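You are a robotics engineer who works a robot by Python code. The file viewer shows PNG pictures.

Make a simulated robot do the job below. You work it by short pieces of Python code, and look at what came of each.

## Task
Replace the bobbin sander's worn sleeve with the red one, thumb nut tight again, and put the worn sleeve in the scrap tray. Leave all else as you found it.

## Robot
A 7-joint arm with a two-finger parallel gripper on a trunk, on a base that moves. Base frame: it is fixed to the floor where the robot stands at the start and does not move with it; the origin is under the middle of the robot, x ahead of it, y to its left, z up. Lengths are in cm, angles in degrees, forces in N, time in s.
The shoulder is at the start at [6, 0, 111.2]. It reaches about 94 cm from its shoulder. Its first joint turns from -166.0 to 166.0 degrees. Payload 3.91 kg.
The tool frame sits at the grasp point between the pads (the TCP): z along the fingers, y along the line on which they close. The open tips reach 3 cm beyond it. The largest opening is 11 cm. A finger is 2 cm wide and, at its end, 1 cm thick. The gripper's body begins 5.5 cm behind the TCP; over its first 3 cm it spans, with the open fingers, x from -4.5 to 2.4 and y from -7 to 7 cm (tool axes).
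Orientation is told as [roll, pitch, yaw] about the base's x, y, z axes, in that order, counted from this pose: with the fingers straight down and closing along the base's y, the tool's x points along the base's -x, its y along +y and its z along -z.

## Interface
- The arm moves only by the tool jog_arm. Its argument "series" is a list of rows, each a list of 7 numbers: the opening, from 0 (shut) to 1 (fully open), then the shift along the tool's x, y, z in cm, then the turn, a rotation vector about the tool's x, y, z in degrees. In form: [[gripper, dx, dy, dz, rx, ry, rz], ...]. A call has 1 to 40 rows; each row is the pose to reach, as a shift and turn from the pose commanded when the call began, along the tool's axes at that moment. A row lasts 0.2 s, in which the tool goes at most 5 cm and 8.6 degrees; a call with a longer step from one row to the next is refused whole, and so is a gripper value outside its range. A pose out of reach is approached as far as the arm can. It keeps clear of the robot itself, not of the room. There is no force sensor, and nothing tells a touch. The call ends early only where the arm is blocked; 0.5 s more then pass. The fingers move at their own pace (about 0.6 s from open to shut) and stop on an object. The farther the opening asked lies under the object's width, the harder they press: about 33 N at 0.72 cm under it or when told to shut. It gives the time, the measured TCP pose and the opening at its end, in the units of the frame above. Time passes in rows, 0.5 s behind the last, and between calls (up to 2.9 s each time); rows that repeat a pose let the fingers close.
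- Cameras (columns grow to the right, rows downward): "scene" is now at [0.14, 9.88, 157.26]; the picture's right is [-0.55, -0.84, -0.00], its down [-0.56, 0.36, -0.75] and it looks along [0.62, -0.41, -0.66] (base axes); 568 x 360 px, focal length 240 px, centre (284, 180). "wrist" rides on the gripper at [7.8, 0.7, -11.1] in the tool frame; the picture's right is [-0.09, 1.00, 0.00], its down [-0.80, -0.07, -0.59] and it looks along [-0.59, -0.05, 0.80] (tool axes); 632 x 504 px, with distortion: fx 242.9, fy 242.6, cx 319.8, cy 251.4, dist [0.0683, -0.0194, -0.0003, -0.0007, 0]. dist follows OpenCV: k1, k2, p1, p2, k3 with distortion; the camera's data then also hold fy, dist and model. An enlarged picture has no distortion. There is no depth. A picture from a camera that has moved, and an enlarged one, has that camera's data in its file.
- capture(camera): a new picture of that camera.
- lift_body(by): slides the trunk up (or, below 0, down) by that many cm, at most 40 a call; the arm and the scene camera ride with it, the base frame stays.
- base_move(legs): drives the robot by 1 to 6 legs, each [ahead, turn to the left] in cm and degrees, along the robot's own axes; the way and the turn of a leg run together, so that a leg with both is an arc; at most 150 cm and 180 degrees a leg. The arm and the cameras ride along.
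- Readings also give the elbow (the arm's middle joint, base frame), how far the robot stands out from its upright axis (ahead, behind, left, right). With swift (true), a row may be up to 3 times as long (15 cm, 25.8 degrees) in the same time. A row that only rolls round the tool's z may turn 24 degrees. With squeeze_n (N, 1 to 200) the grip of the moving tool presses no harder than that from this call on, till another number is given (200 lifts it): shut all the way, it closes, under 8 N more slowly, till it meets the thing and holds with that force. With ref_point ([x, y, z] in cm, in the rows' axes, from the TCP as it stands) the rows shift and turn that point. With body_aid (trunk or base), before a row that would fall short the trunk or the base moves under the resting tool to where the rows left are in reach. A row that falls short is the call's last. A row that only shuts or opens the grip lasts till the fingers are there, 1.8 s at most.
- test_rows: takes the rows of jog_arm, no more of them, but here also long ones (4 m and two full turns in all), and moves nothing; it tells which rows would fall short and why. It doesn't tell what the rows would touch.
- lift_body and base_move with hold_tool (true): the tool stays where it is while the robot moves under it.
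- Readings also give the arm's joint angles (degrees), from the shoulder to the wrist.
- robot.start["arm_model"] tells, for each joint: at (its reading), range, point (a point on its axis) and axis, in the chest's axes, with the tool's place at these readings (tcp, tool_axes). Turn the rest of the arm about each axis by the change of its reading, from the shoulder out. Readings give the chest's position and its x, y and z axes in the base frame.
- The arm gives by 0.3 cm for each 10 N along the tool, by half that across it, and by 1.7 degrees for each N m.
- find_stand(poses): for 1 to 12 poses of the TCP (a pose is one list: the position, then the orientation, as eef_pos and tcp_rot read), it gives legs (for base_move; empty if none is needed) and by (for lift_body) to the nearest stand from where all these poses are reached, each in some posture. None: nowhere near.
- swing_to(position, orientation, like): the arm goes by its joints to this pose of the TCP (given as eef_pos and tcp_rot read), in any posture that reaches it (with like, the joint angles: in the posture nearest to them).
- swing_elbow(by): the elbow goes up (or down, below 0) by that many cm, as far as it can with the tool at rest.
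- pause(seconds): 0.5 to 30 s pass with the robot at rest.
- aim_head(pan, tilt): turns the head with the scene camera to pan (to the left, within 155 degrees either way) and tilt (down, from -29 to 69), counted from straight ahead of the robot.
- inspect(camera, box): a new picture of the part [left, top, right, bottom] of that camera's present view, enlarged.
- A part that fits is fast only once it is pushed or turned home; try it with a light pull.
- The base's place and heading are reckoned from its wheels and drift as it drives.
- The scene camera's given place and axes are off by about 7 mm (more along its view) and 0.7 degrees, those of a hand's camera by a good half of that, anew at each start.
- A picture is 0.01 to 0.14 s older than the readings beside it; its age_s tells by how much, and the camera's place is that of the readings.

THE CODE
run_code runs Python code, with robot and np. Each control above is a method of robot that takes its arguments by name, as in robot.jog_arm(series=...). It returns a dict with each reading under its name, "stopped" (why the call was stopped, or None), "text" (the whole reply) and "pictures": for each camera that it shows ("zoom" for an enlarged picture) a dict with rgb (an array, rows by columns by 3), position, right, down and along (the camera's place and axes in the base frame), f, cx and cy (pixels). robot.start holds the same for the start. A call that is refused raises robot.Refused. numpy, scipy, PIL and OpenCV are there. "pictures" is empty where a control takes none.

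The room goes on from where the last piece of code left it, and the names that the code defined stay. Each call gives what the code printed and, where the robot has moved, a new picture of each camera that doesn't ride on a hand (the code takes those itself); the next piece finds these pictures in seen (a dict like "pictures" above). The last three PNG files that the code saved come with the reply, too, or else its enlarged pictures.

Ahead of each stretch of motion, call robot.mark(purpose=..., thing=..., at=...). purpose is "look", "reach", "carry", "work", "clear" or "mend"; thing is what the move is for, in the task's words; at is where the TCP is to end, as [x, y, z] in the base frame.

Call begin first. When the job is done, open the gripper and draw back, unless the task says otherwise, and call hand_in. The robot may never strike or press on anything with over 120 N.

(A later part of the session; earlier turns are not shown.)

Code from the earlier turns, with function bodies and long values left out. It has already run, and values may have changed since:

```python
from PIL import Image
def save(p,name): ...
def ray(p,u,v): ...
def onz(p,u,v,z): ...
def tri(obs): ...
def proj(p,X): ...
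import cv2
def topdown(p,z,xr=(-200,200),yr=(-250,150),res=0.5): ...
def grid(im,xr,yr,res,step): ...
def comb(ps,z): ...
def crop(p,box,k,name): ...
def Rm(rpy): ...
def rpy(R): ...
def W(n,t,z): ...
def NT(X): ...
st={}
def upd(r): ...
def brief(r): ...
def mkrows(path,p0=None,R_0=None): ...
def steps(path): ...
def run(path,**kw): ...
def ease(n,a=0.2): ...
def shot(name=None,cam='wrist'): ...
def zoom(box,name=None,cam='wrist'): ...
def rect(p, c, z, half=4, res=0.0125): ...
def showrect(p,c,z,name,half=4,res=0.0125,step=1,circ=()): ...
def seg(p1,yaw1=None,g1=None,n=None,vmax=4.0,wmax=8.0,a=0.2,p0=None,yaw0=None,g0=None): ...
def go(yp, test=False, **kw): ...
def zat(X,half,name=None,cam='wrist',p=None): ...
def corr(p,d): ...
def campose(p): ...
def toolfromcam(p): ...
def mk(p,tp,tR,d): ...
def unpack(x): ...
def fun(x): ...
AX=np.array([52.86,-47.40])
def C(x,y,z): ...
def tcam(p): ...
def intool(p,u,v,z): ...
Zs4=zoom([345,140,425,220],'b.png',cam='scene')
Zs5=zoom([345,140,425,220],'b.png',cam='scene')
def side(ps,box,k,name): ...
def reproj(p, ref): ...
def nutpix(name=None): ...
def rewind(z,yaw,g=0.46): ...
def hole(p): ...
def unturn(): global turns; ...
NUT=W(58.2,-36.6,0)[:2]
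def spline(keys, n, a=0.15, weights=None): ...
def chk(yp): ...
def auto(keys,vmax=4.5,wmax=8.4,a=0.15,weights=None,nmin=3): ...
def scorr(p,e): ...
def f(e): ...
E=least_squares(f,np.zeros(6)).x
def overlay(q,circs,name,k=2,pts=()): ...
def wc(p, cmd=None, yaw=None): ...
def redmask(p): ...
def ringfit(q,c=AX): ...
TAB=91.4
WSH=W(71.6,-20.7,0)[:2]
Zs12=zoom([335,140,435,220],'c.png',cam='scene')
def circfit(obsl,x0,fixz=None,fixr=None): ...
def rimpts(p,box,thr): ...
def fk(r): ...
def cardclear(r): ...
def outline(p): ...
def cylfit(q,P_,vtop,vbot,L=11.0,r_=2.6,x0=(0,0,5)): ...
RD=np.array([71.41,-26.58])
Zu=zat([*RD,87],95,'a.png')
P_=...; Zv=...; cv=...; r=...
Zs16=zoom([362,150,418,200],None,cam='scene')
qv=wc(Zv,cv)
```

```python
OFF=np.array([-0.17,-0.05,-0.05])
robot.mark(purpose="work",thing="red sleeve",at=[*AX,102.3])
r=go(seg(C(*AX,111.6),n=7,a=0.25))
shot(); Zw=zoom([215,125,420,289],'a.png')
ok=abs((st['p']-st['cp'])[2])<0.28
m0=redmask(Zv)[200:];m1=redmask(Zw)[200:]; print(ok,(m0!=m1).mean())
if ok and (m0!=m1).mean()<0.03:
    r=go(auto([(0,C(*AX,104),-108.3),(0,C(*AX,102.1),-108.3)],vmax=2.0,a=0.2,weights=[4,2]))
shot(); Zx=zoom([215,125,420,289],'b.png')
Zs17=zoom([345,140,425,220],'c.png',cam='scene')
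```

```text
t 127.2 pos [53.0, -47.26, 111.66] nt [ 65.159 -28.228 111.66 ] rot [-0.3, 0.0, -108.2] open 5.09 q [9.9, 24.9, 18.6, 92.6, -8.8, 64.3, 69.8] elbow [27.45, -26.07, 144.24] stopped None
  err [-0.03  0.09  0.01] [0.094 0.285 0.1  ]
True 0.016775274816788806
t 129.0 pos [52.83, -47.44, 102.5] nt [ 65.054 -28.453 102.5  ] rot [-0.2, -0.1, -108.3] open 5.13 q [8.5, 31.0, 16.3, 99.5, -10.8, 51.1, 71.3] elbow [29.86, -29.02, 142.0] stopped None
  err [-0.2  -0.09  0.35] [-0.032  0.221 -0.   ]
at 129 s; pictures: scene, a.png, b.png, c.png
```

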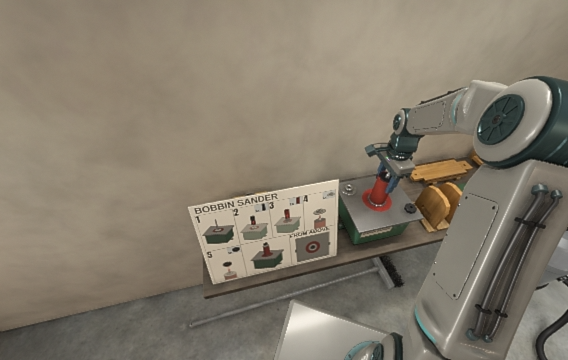

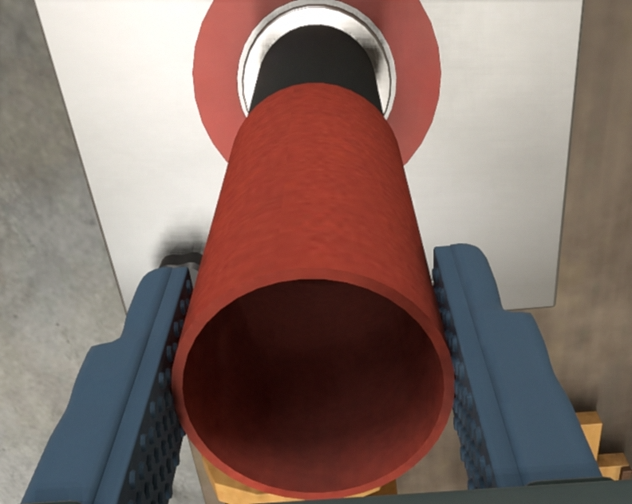

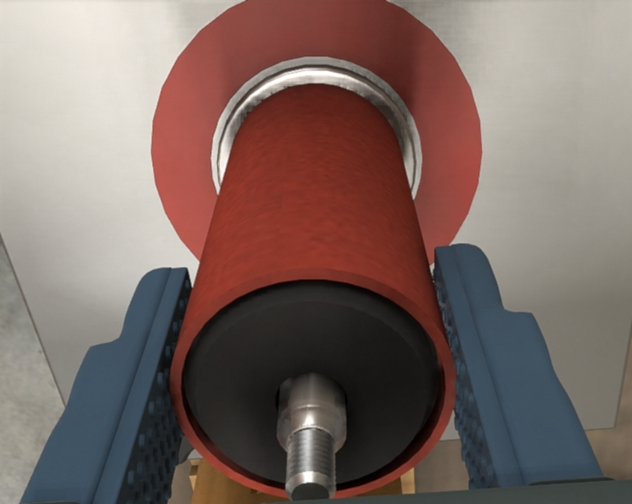

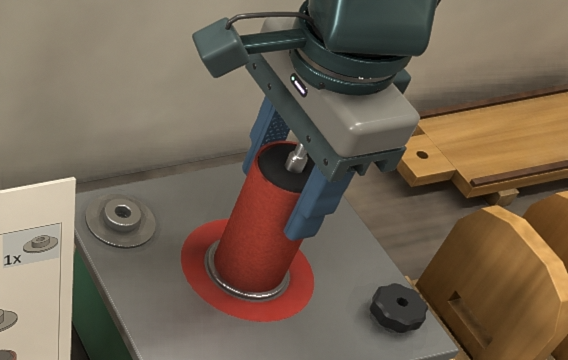

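```python
robot.mark(purpose="clear",thing="red sleeve",at=[*AX,109.5])
go([(0.62,C(*AX,102.45),-108.3),(0.62,C(*AX,102.45),-108.3)])
robot.mark(purpose="reach",thing="washer",at=[*WSH,94.9])
p=auto([(0.62,C(*AX,109.3),-108.3),(0.45,C(*(0.1*AX+0.9*WSH),108.5),-108.3),(0.40,C(*WSH,98.5),-108.3)],vmax=3.8,weights=[2.5,3,3])
for g,x,y in p: print(round(g,2),NT(x))
go(p)
Wy=shot(); cy=st['cp'].copy(); Zy=zat([*WSH,92],70)
overlay(wc(Zy,cy),[([*WSH,TAB+1.25],1.35),([*WSH,TAB+0.3],2.7),([*WSH,TAB+1.25],0.65)],'a.png')
```

```text
t 129.6 pos [52.87, -47.47, 102.28] nt [ 65.101 -28.468 102.28 ] rot [-0.2, -0.1, -108.3] open 6.85 q [8.4, 31.0, 16.3, 99.4, -10.9, 51.1, 71.4] elbow [29.7, -29.1, 141.87] stopped None
  err [-0.16 -0.12 -0.22] [-0.032  0.221 -0.   ]
0.62 [ 65.216 -28.304 103.446]
0.62 [ 65.216 -28.304 106.123]
0.62 [ 65.216 -28.304 108.529]
0.62 [ 65.229 -28.288 109.349]
0.59 [ 66.454 -26.842 109.267]
0.52 [ 68.715 -24.175 109.061]
0.47 [ 70.66  -21.88  108.745]
0.44 [ 71.247 -21.188 108.12 ]
0.42 [ 71.504 -20.885 106.075]
0.41 [ 71.675 -20.682 102.867]
0.4 [ 71.741 -20.605  99.668]
0.4 [ 71.746 -20.599  98.55 ]
t 132.4 pos [61.41, -42.21, 98.69] nt [ 71.558 -20.793  98.69 ] rot [-0.3, -0.2, -108.3] open 4.41 q [-2.6, 38.2, 16.3, 93.8, -13.4, 50.1, 83.1] elbow [35.48, -28.91, 138.86] stopped None
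  err [-0.239 -0.125  0.14 ] [-0.096  0.348 -0.001]
at 132 s; pictures: scene, a.png
```

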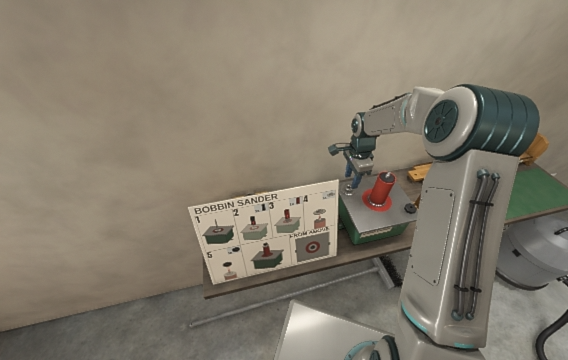

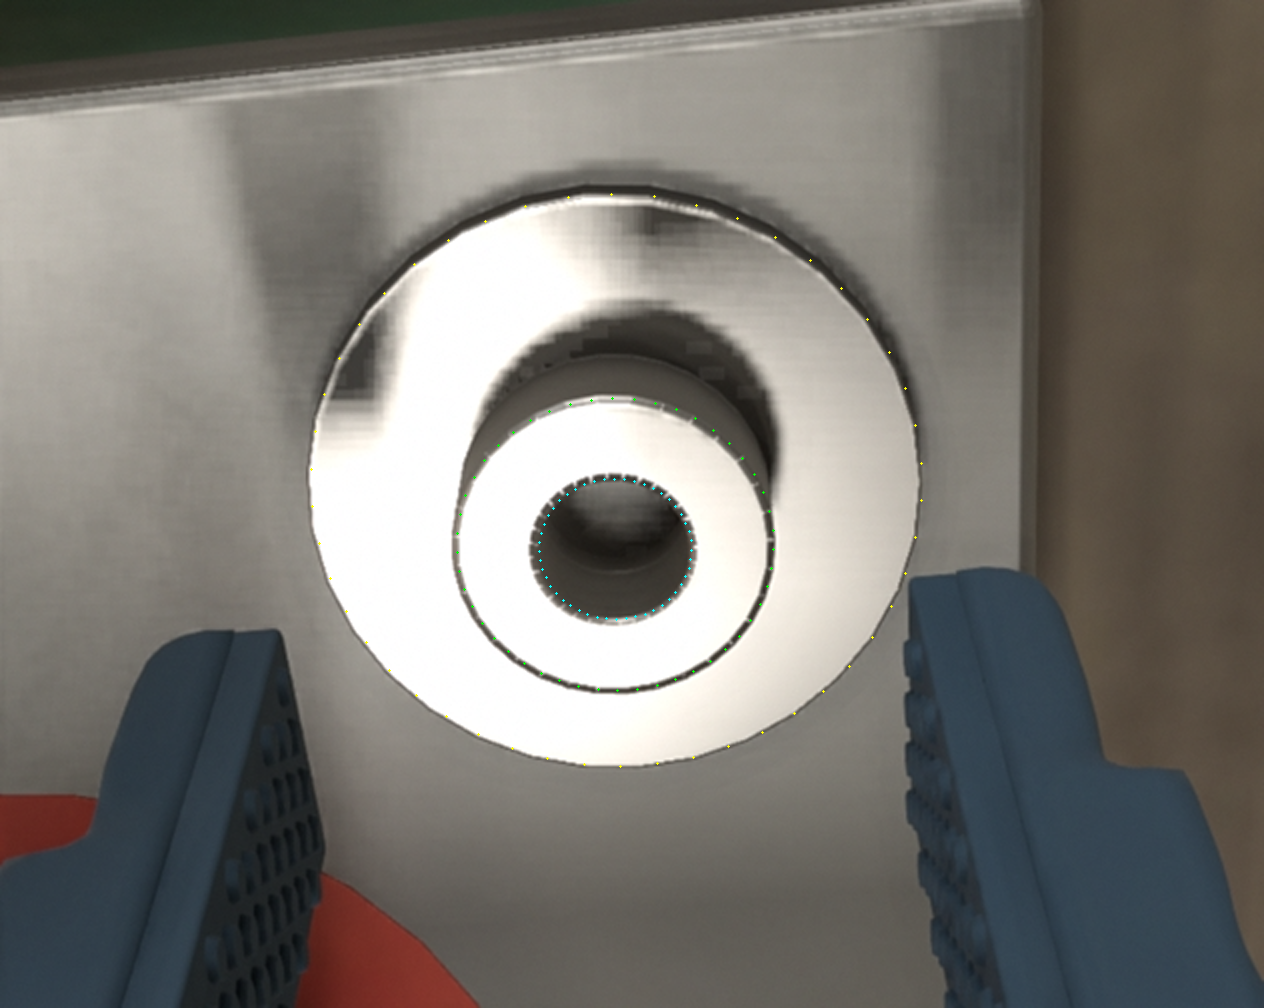

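```python
p=seg(C(*WSH,94.88),None,0.36,n=4)
p+=[(0,p[-1][1],p[-1][2])]
r=go(p,squeeze_n=200)
if 2.4<r['opening']<2.9:
    robot.mark(purpose="carry",thing="washer",at=[*AX,106.4])
    p=auto([(0,C(*WSH,102),-106),(0,C(*(0.06*AX+0.94*WSH),110.3),-85),(0,C(*AX,110.2),-45),(0,C(*AX,109.3),-40)],vmax=4,weights=[2.2,3,5,1.2])
    go(p)
    Wz=shot(); cz=st['cp'].copy(); Zz=zat([*AX,105.5],70)
    overlay(tcam(Zz),[([0,0,2.2],1.35),([0,0,3.15],2.7),([0,0,2.2],0.65)],'a.png')
    Zs18=zoom([362,150,418,200],None,cam='scene')
    overlay(scorr(Zs18,E),[([*AX,107.1],1.35),([*AX,106.15],2.7),([*AX,102.9],2.6)],'b.png')
```

```text
t 134.0 pos [61.36, -42.16, 94.79] nt [ 71.495 -20.761  94.79 ] rot [-0.1, 0.0, -108.3] open 2.69 q [-3.3, 41.4, 15.2, 95.2, -14.0, 45.3, 83.6] elbow [36.79, -29.79, 137.31] stopped None
  err [-0.289 -0.075 -0.14 ] [0.031 0.095 0.   ]
t 137.3 pos [52.94, -47.45, 109.25] nt [ 65.162 -28.427 109.25 ] rot [0.1, 0.1, -40.1] open 2.69 q [21.0, 28.6, 33.6, 94.8, -17.3, 62.0, 8.5] elbow [25.89, -29.32, 142.9] stopped None
  err [-0.09 -0.1  -0.1 ] [ 0.141  0.012 -0.1  ]
at 137 s; pictures: scene, a.png, b.png
```

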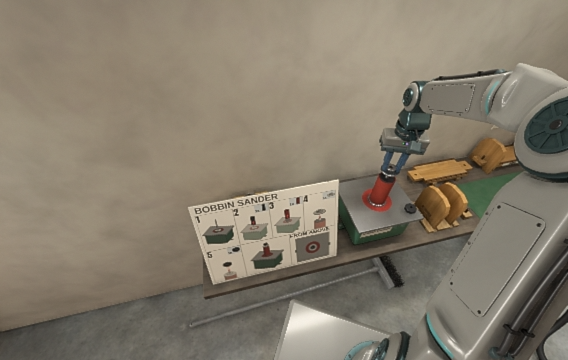

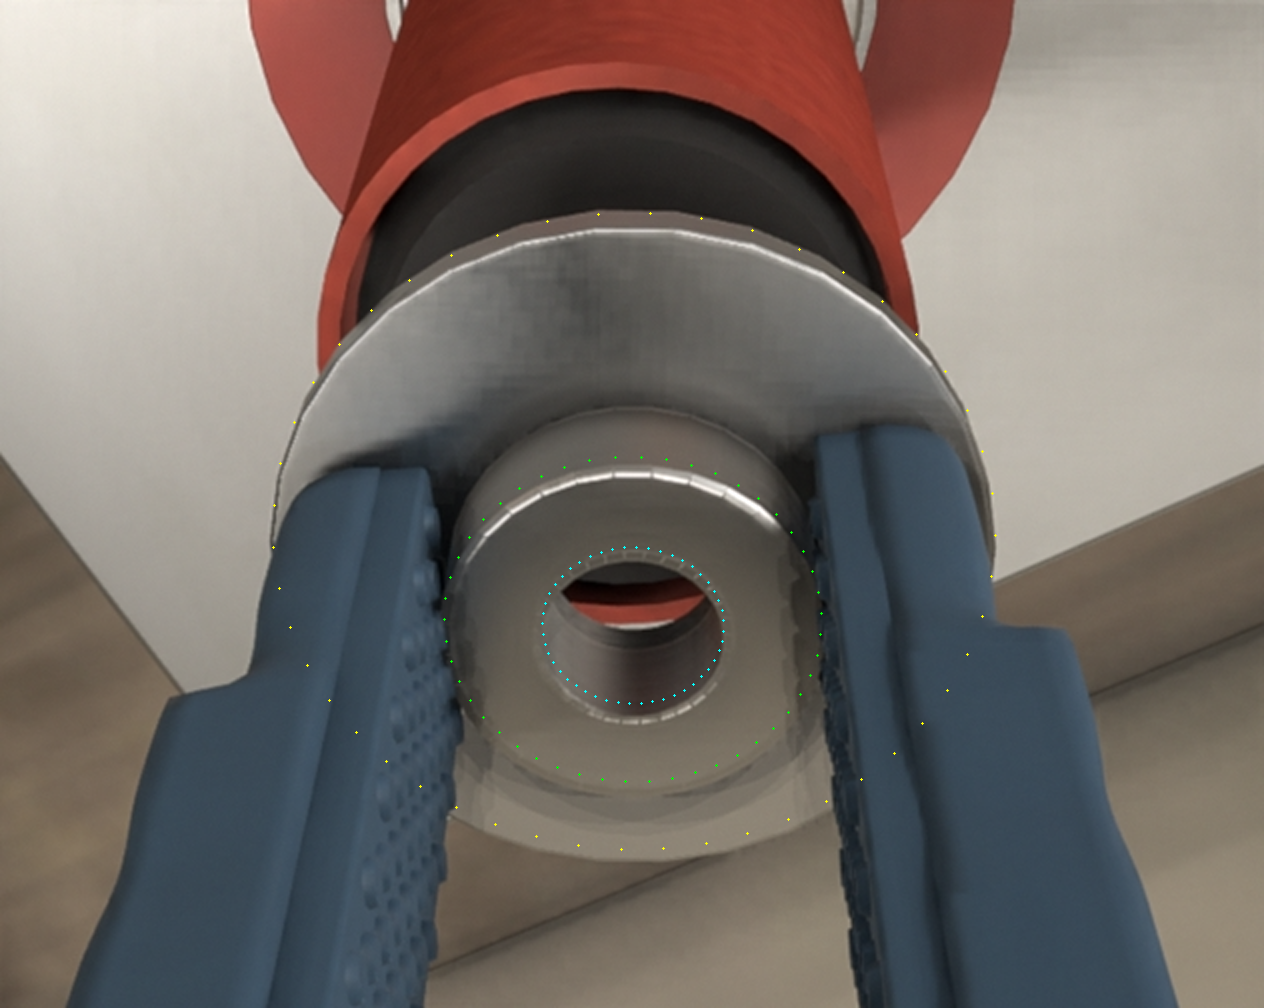

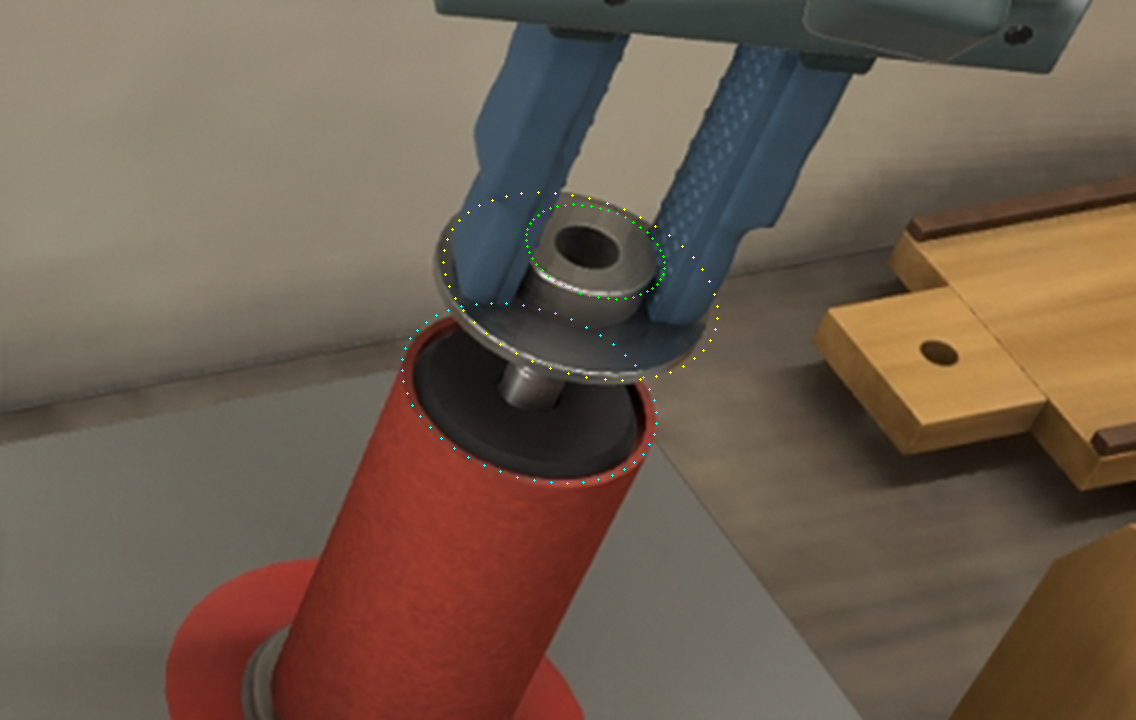

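```python
c2=AX+[-0.13,0.03]
r=go(auto([(0,C(*c2,108.6),-40),(0,C(*c2,106.15),-40)],vmax=0.7,a=0.2,weights=[1,2.5]))
shot(); Zaa=zat([*AX,104],80,'a.png')
Zs19=zoom([362,150,418,200],None,cam='scene')
overlay(scorr(Zs19,E),[([*AX,104.15],1.35),([*AX,103.2],2.7)],'b.png')
```

```text
t 139.0 pos [52.7, -47.41, 106.45] nt [ 64.921 -28.465 106.45 ] rot [0.1, 0.1, -39.8] open 2.69 q [20.4, 30.4, 32.6, 97.3, -18.6, 58.0, 8.9] elbow [26.38, -30.25, 142.31] stopped None
  err [-0.2  -0.09  0.25] [0.141 0.013 0.2  ]
at 139 s; pictures: scene, a.png, b.png
```

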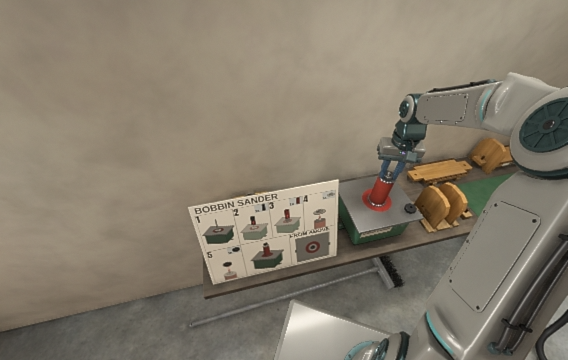

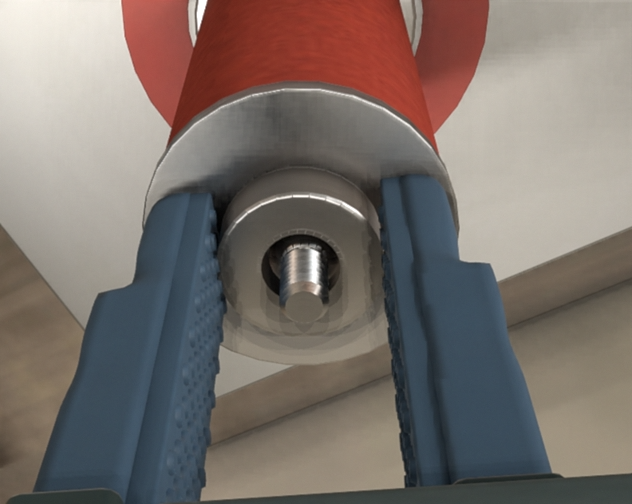

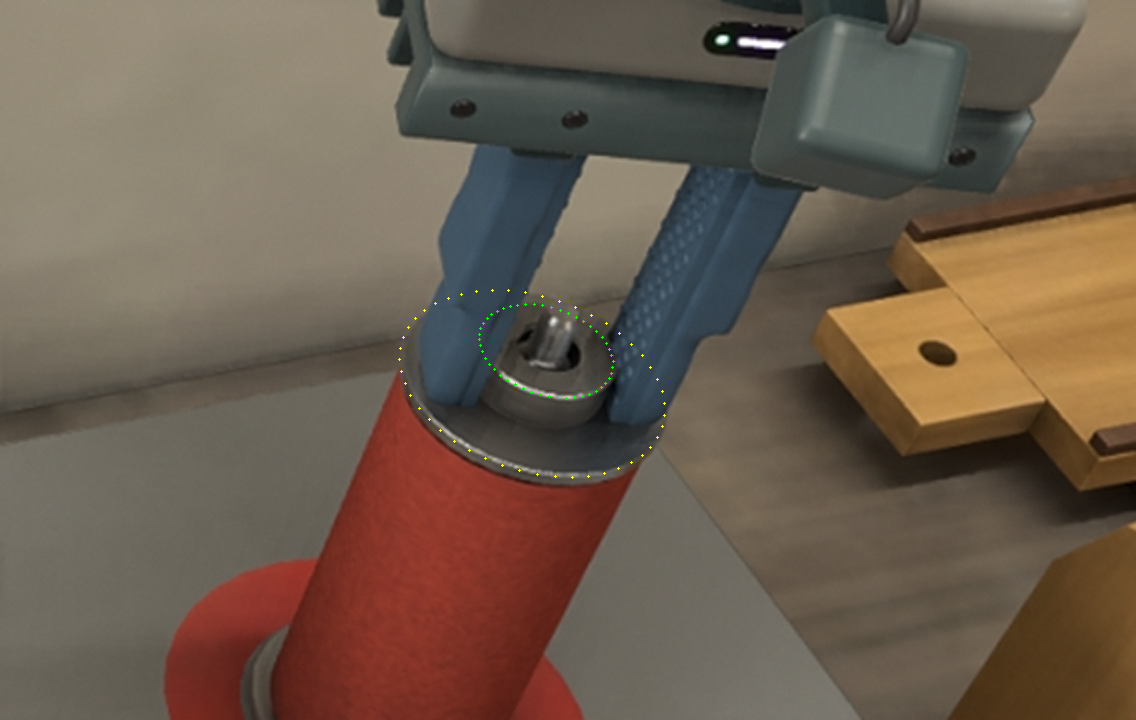

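```python
robot.mark(purpose="clear",thing="washer",at=[*AX,110])
go([(0.40,C(*c2,106.42),-40),(0.40,C(*c2,106.42),-40)])
robot.mark(purpose="reach",thing="thumb nut",at=[*NUT,94.6])
p=auto([(0.42,C(*AX,109.8),-35),(0.48,C(*(0.1*AX+0.9*NUT),109.3),5),(0.5,C(*NUT,98.0),26.5)],vmax=3.8,weights=[2,4.5,4])
for g,x,y in p: print(round(g,2),NT(x),round(y,1))
go(p)
Wab=shot(); cab=st['cp'].copy(); Zab=zat([*NUT,93],60,'b.png')
showrect(wc(Zab,cab),NUT,TAB+1.97,'a.png',half=3,res=0.01,circ=(1.72,0.4))
```

```text
t 139.5 pos [52.74, -47.38, 106.34] nt [ 64.95  -28.424 106.34 ] rot [0.1, 0.1, -39.8] open 4.35 q [20.4, 30.3, 32.6, 97.3, -18.5, 58.0, 8.9] elbow [26.38, -30.25, 142.31] stopped None
  err [-0.16 -0.06 -0.13] [0.141 0.013 0.2  ]
0.4 [ 65.11  -28.308 106.835] -39.9
0.41 [ 65.168 -28.292 107.952] -39.1
0.41 [ 65.208 -28.292 109.414] -37.1
0.42 [ 65.191 -28.339 109.849] -34.3
0.43 [ 64.564 -29.102 109.827] -29.3
0.44 [ 63.336 -30.569 109.776] -22.3
0.46 [ 61.837 -32.352 109.695] -14.2
0.47 [ 60.397 -34.061 109.586] -6.0
0.48 [ 59.346 -35.308 109.45 ] 1.3
0.48 [ 58.948 -35.78  109.209] 6.9
0.49 [ 58.743 -36.026 108.123] 11.7
0.49 [ 58.572 -36.229 106.185] 16.2
0.5 [ 58.445 -36.381 103.622] 20.3
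0.5 [ 58.367 -36.474 100.66 ] 23.9
0.5 [ 58.347 -36.498  98.707] 25.9
0.5 [ 58.346 -36.499  98.05 ] 26.5
t 143.3 pos [43.7, -52.9, 97.92] nt [ 58.1   -36.503  97.92 ] rot [0.2, 0.1, 26.7] open 5.47 q [39.2, 39.7, 42.1, 104.1, -34.1, 50.0, -56.9] elbow [20.01, -36.66, 138.69] stopped None
  err [-0.234  0.073 -0.13 ] [0.134 0.179 0.2  ]
at 143 s; pictures: scene, b.png, a.png
```

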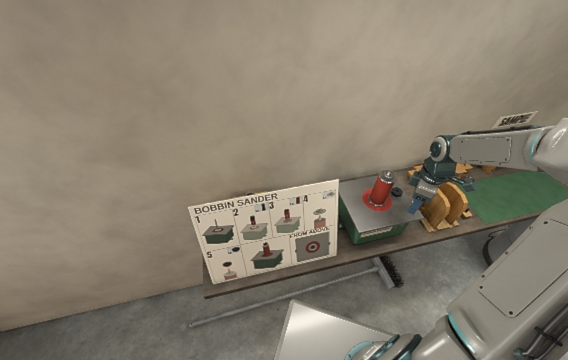

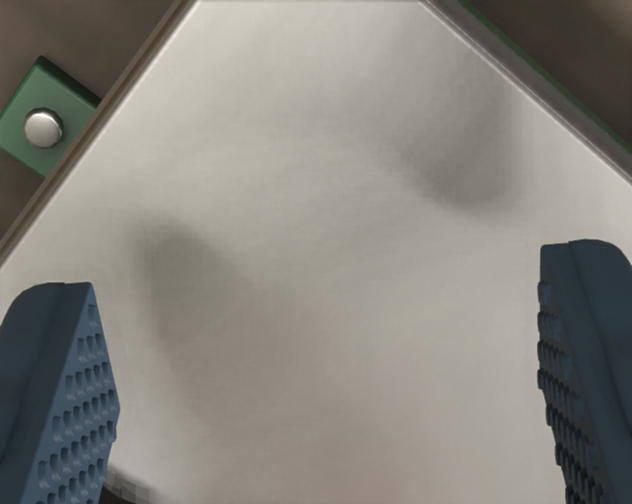

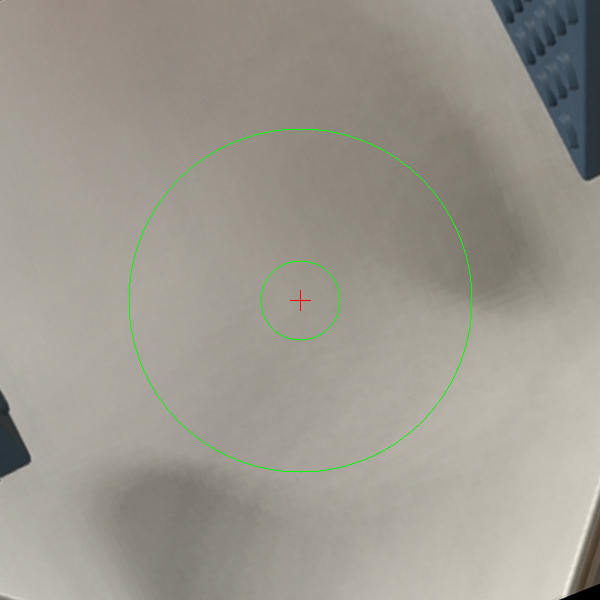

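```python
Zs20=zoom([360,160,440,215],'a.png',cam='scene')
Wac=shot('b.png')
Zac=zoom([190,190,340,310],'c.png')
```

```text
at 143 s; pictures: a.png, b.png, c.png
```

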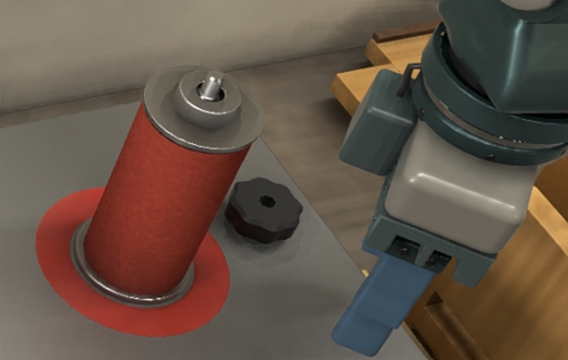

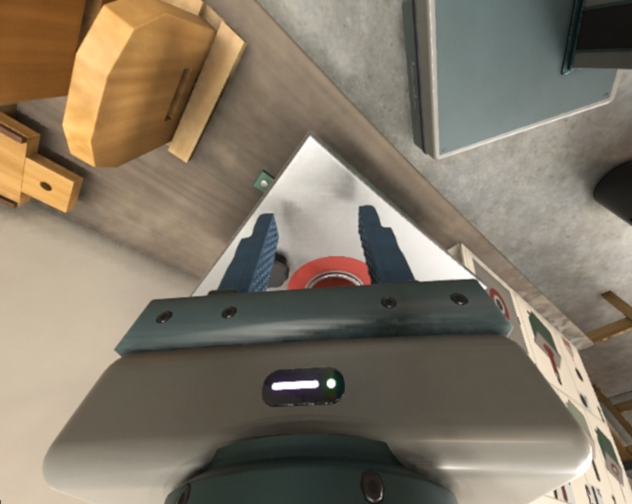

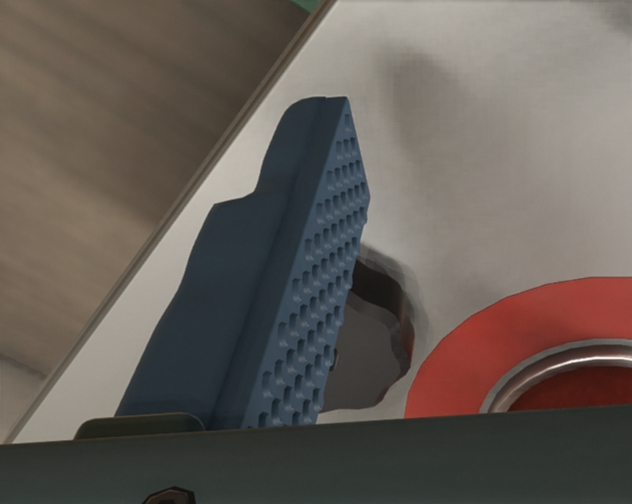

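```python
qs=scorr(Zs20,E)
X=onz(qs,267,201,TAB+1.97); print(X,NT(X),np.linalg.norm(X[:2]-AX))
print('old nut by scene',NT(onz(scorr(Zs12,E),402,302,TAB+1.97)),NT(onz(scorr(Zs17,E),402,302,TAB+1.97)))
Zs21=zoom([378,178,418,204],None,cam='scene')
showrect(scorr(Zs21,E),X[:2],TAB+1.97,'a.png',half=3,res=0.01,circ=(1.72,0.4))
showrect(wc(Zac,cab),X[:2],TAB+1.97,'b.png',half=3,res=0.01,circ=(1.72,0.4))
NUT2=X[:2]
```

```text
[ 51.09  -54.788  93.37 ] [ 65.709 -35.976  93.37 ] 7.59735857965998
old nut by scene [ 58.56  -36.689  93.37 ] [ 58.541 -36.702  93.37 ]
at 143 s; pictures: a.png, b.png
```

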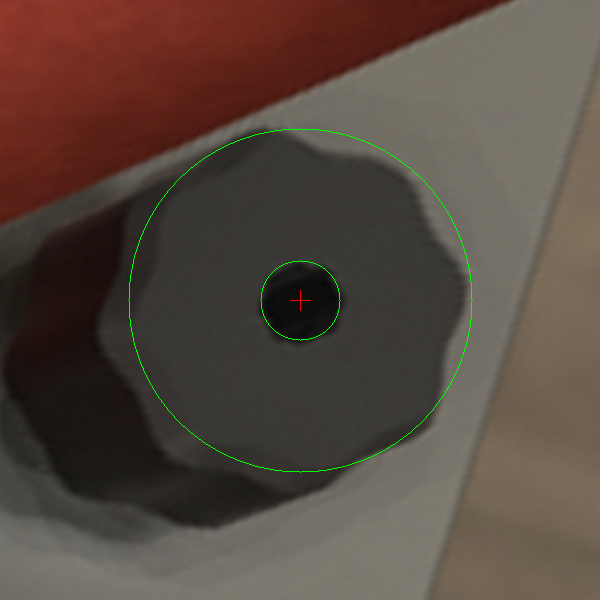

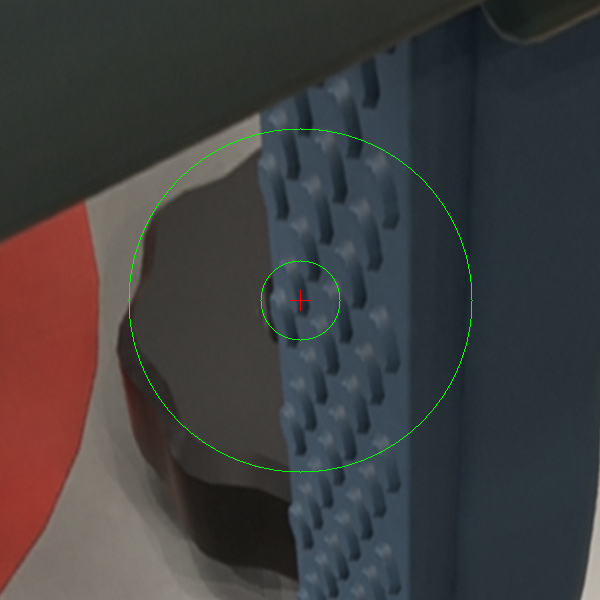

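```python
def sc_tool(p):
    q=scorr(p,E); R=p['tR']; o=dict(q); o['position']=R.T@(q['position']-p['tp'])
    for k in('right','down','along'): o[k]=R.T@q[k]
    return o
def boxover(p,boxes,name,k=2):
    q=sc_tool(p); im=cv2.resize(np.asarray(p['rgb']).astype(np.uint8),None,fx=k,fy=k,interpolation=cv2.INTER_CUBIC)
    cols=[(0,255,0),(255,255,0),(0,255,255),(255,0,255)]
    for bi,(xs,ys,zs) in enumerate(boxes):
        c=[(x,y,z) for x in xs for y in ys for z in zs]
        for i in range(8):
            for j in range(i):
                if bin(i^j).count('1')==1:
                    a=(proj(q,c[i])+.5)*k;b=(proj(q,c[j])+.5)*k
                    cv2.line(im,tuple(int(v) for v in a),tuple(int(v) for v in b),cols[bi%4],1)
    Image.fromarray(im).save(name)
q=sc_tool(Zs5)
for uv in [(305,84),(352,106),(327,33),(375,52)]:
    o,d=ray(q,*uv); print(uv,o+d*(-4.5-o[0])/d[0])
B=[((-4.5,-2.4),(-1.8,1.8),(-7.6,-12)),((-2.4,2.4),(-6.3,6.3),(-5.5,-7.3)),((-1,1),(-1.74,1.74),(3,2.9))]
boxover(Zs5,B,'a.png'); boxover(Zs20,B[:2],'b.png'); boxover(Zs4,B,'c.png')
```

```text
(305, 84) [-4.5   -1.423 -6.486]
(352, 106) [-4.5    1.41  -6.146]
(327, 33) [ -4.5    -1.472 -10.358]
(375, 52) [ -4.5     1.211 -10.199]
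at 143 s; pictures: a.png, b.png, c.png
```

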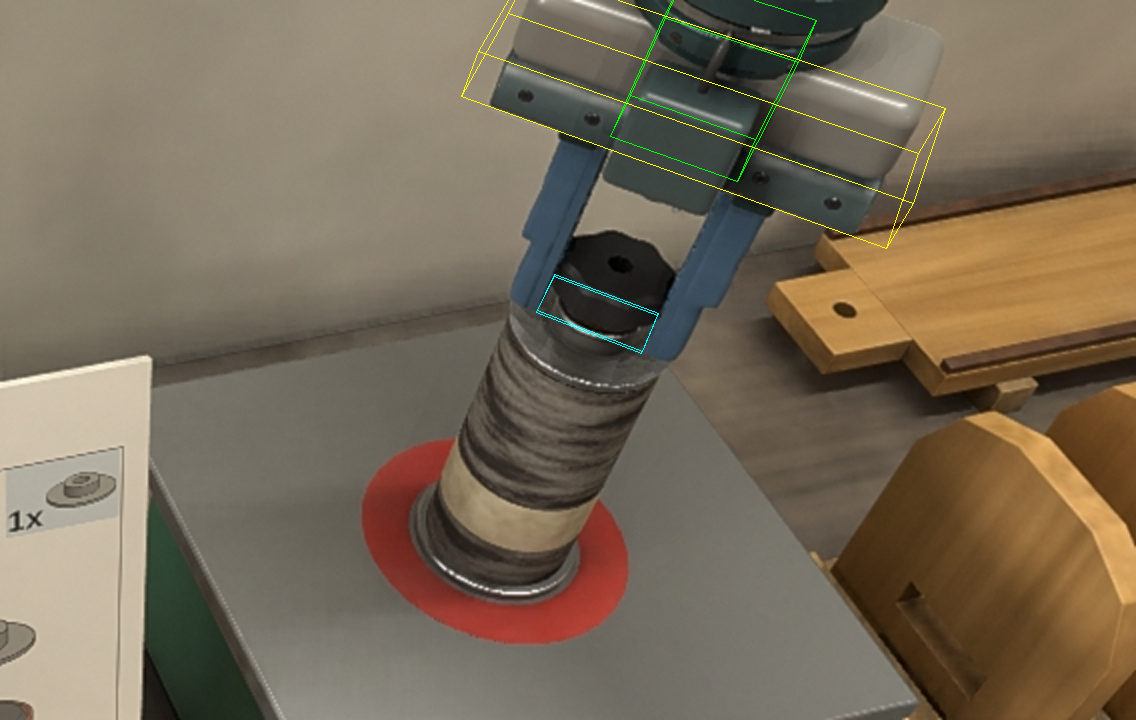

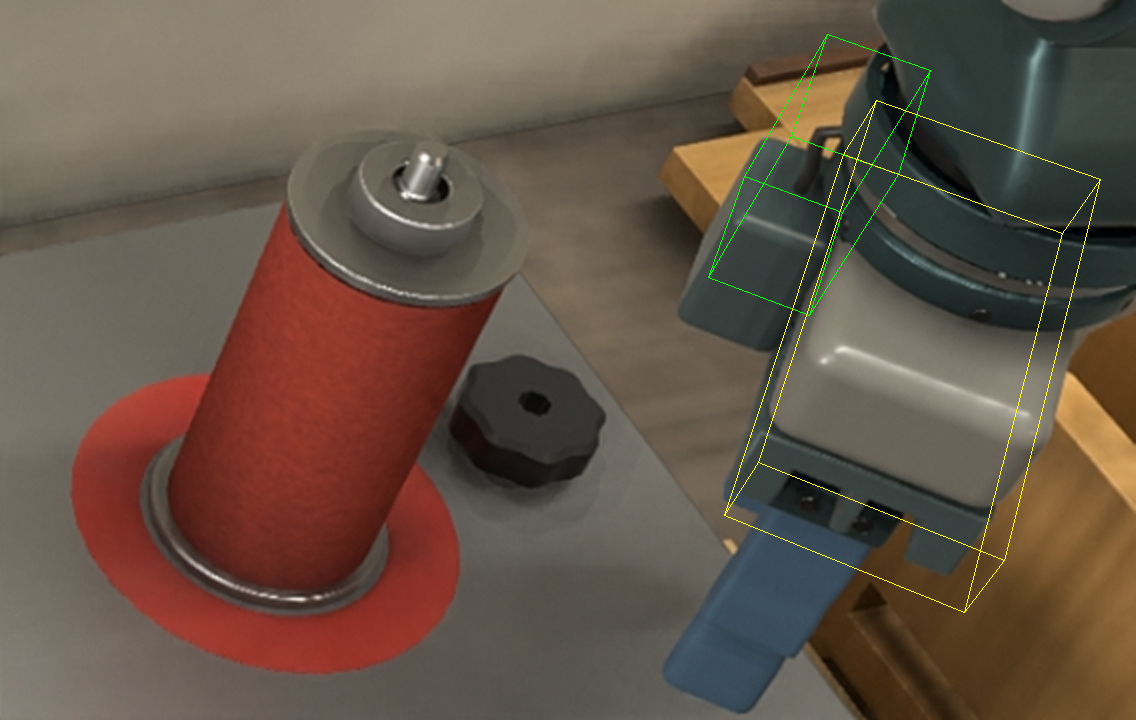

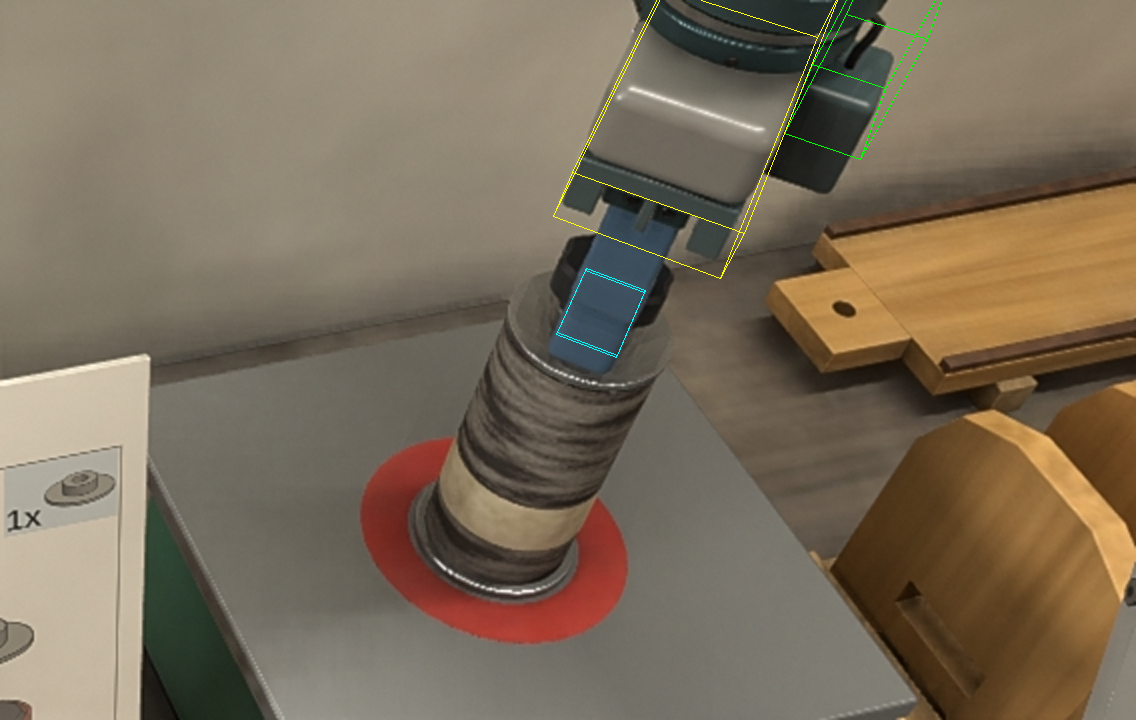

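```python
NUT2=W(65.6,-35.95,0)[:2]
robot.mark(purpose="reach",thing="thumb nut",at=[*NUT2,94.6])
p=auto([(0.48,C(*W(62,-36.8,98.5)),31),(0.46,C(*NUT2,98.4),35.5)],vmax=2.5,a=0.25)
go(p)
Wad=shot(); cad=st['cp'].copy(); Zad=zat([*NUT2,93],60,'b.png')
showrect(wc(Zad,cad),NUT2,TAB+1.97,'a.png',half=3,res=0.01,circ=(1.72,0.4))
Zs22=zoom([355,140,445,215],'c.png',cam='scene')
```

```text
t 144.6 pos [51.17, -54.66, 98.29] nt [ 65.745 -35.829  98.29 ] rot [0.3, 0.0, 35.5] open 5.13 q [30.7, 46.6, 42.7, 90.7, -35.7, 57.4, -62.0] elbow [24.58, -39.09, 135.13] stopped None
  err [ 0.006  0.02  -0.16 ] [ 0.244  0.174 -0.   ]
at 145 s; pictures: scene, b.png, a.png, c.png
```

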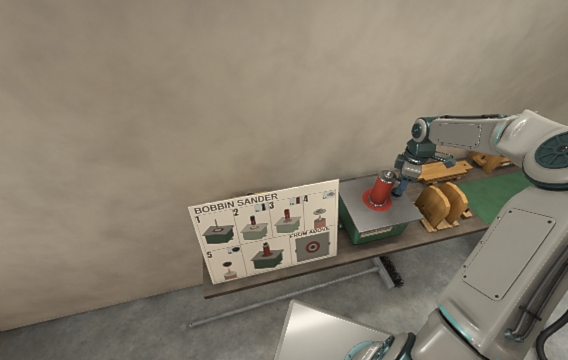

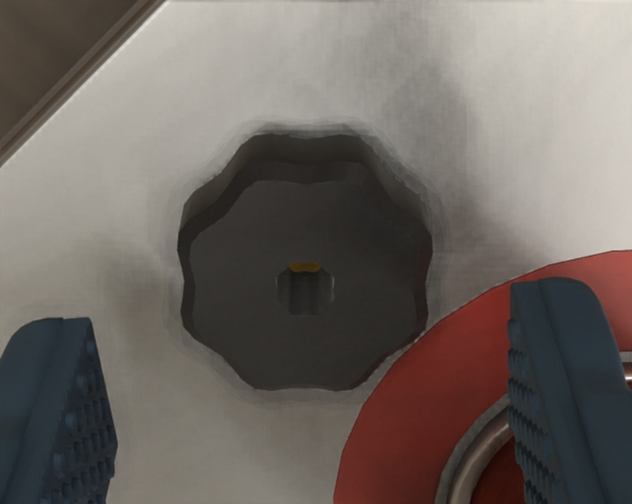

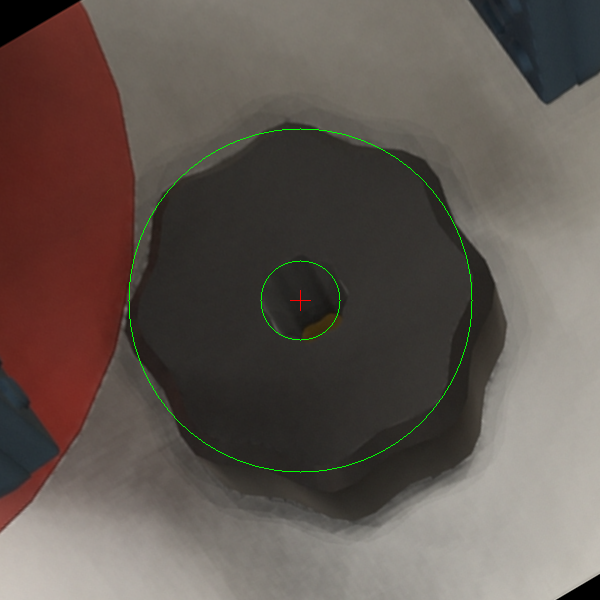

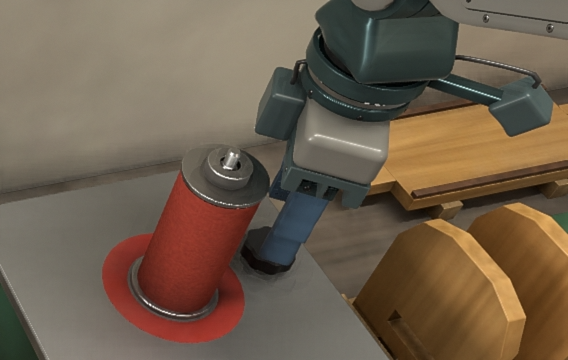

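```python
c3=NUT2+[-0.05,-0.08]
go(seg(C(*c3,94.65),None,0.44,n=5,a=0.3))
Wae=shot(); Zae=zat([*NUT2,93],70,'b.png')
overlay(tcam(Zae),[([0,0,1.28],1.72),([0,0,1.28],0.4)],'a.png')
Zs23=zoom([365,155,425,205],'c.png',cam='scene')
```

```text
t 146.0 pos [51.0, -54.91, 94.55] nt [ 65.662 -36.119  94.55 ] rot [-0.1, -0.1, 35.5] open 4.93 q [29.7, 49.4, 40.4, 91.8, -37.8, 53.2, -60.7] elbow [24.62, -40.06, 133.56] stopped None
  err [-0.114 -0.15  -0.15 ] [-0.023 -0.139 -0.   ]
at 146 s; pictures: scene, b.png, a.png, c.png
```

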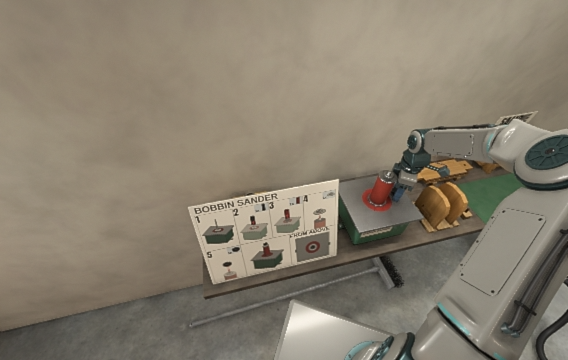

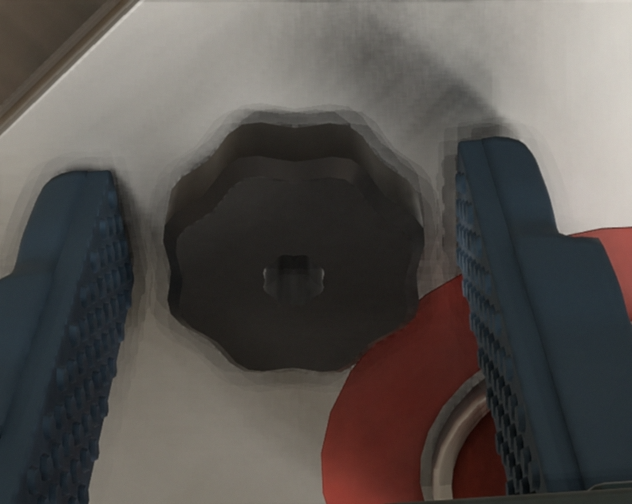

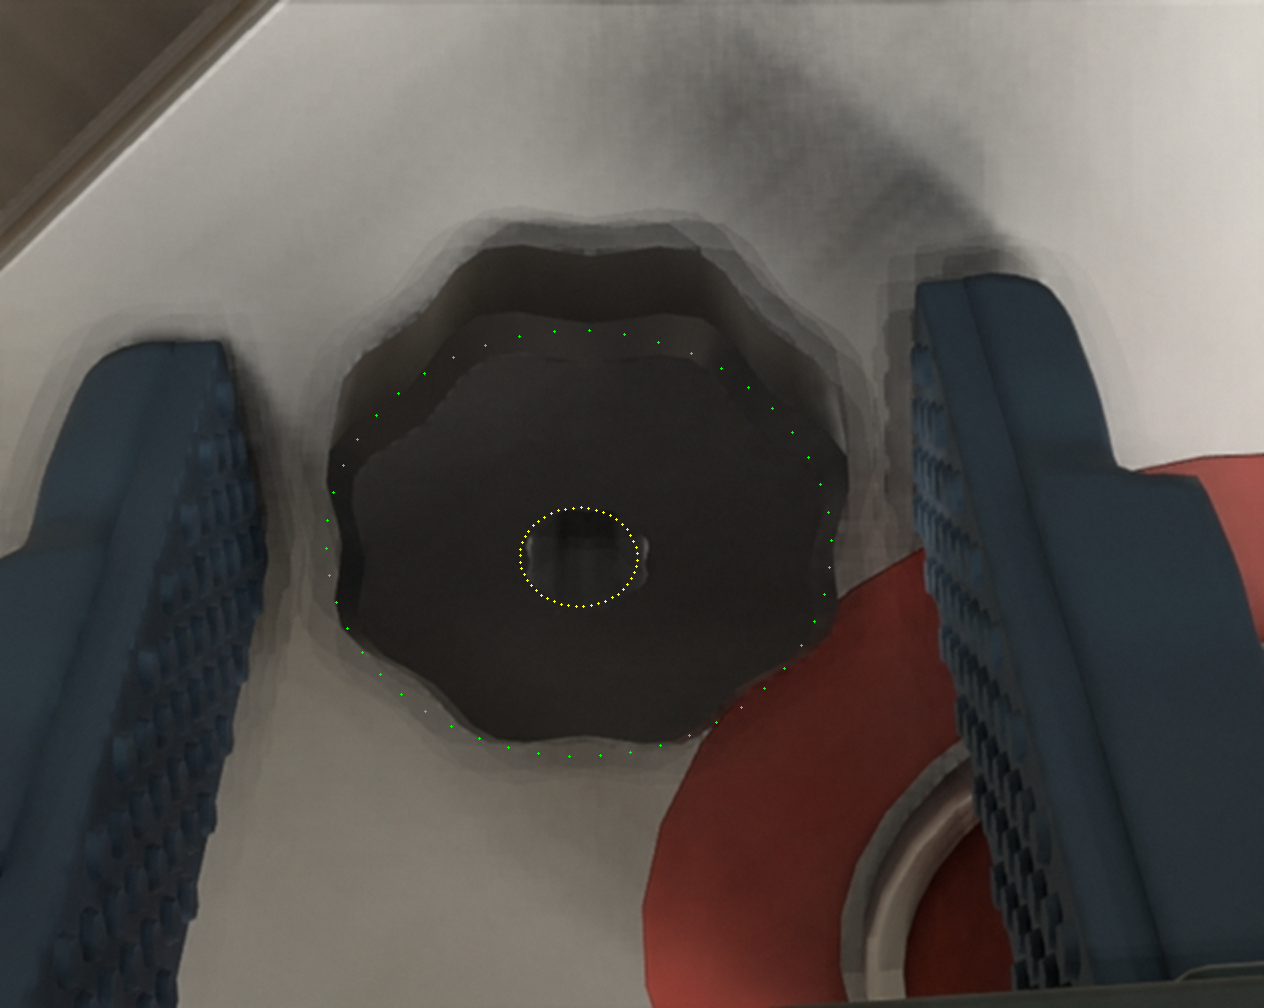

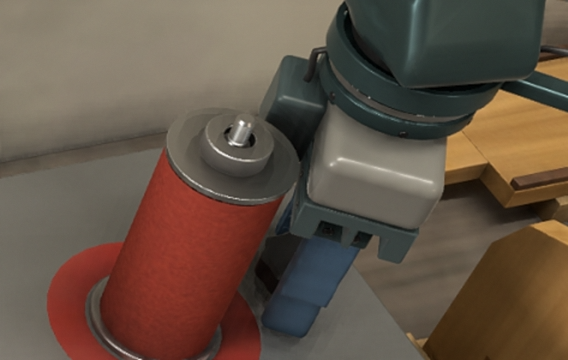

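```python
r=go([(0,st['cp'],st['yaw'])])
if 3.3<r['opening']<3.7:
    robot.mark(purpose="carry",thing="thumb nut",at=[*AX,108.0])
    p=auto([(0,C(*(c3+[0,-0.15]),101),35.6),(0,C(*c3,109.8),70),(0,C(*AX,110.0),145),(0,C(*AX,109.0),161.5)],vmax=3.5,weights=[2.5,5,9,2.5])
    for g,x,y in p: print(NT(x),round(y,1))
    go(p)
    Waf=shot(); caf=st['cp'].copy(); Zaf=zat([*AX,106],75)
    overlay(tcam(Zaf),[([0,0,1.25],1.6),([0,0,1.25],0.4)],'a.png')
    overlay(wc(Zaf,caf),[([*AX,103.2],2.7),([*AX,104.15],1.35),([*AX,107.75],0.4)],'b.png')
    Zs24=zoom([362,150,418,200],None,cam='scene')
    overlay(scorr(Zs24,E),[([*AX,107.75],0.4),([*AX,104.15],1.35),([*AX,107.75],1.65)],'c.png')
```

```text
t 147.0 pos [51.01, -54.91, 94.6] nt [ 65.672 -36.116  94.6  ] rot [-0.1, -0.1, 35.5] open 3.44 q [29.7, 49.4, 40.4, 91.8, -37.7, 53.2, -60.8] elbow [24.62, -40.06, 133.56] stopped None
  err [-0.104 -0.15  -0.1  ] [-0.023 -0.139 -0.   ]
[ 65.727 -35.951  95.033] 35.5
[ 65.737 -35.981  96.022] 35.5
[ 65.752 -36.027  97.624] 35.5
[ 65.767 -36.072  99.713] 35.6
[ 65.77  -36.083 101.702] 35.8
[ 65.767 -36.074 103.771] 39.0
[ 65.761 -36.055 105.846] 44.8
[ 65.752 -36.028 107.698] 52.4
[ 65.741 -35.993 109.095] 60.5
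[ 65.727 -35.952 109.806] 68.2
[ 65.706 -35.795 109.88 ] 75.1
[ 65.665 -35.283 109.917] 82.3
[ 65.61  -34.489 109.949] 89.8
[ 65.543 -33.499 109.976] 97.6
[ 65.472 -32.401 109.999] 105.4
[ 65.401 -31.282 110.017] 113.3
[ 65.335 -30.228 110.031] 121.1
[ 65.279 -29.326 110.041] 128.7
[ 65.238 -28.664 110.047] 136.0
[ 65.217 -28.329 110.05 ] 142.8
[ 65.216 -28.304 109.96 ] 149.2
[ 65.216 -28.304 109.616] 154.7
[ 65.216 -28.304 109.299] 158.5
[ 65.216 -28.304 109.11 ] 160.8
[ 65.216 -28.304 109.05 ] 161.5
t 152.4 pos [52.77, -47.38, 108.97] nt [ 64.978 -28.414 108.97 ] rot [0.0, 0.0, 161.6] open 3.44 q [43.4, 48.7, 75.9, 95.3, -48.7, 75.8, -169.8] elbow [19.16, -39.81, 135.7] stopped None
  err [-0.26 -0.03 -0.08] [0.  0.  0.1]
at 152 s; pictures: scene, a.png, b.png, c.png
```

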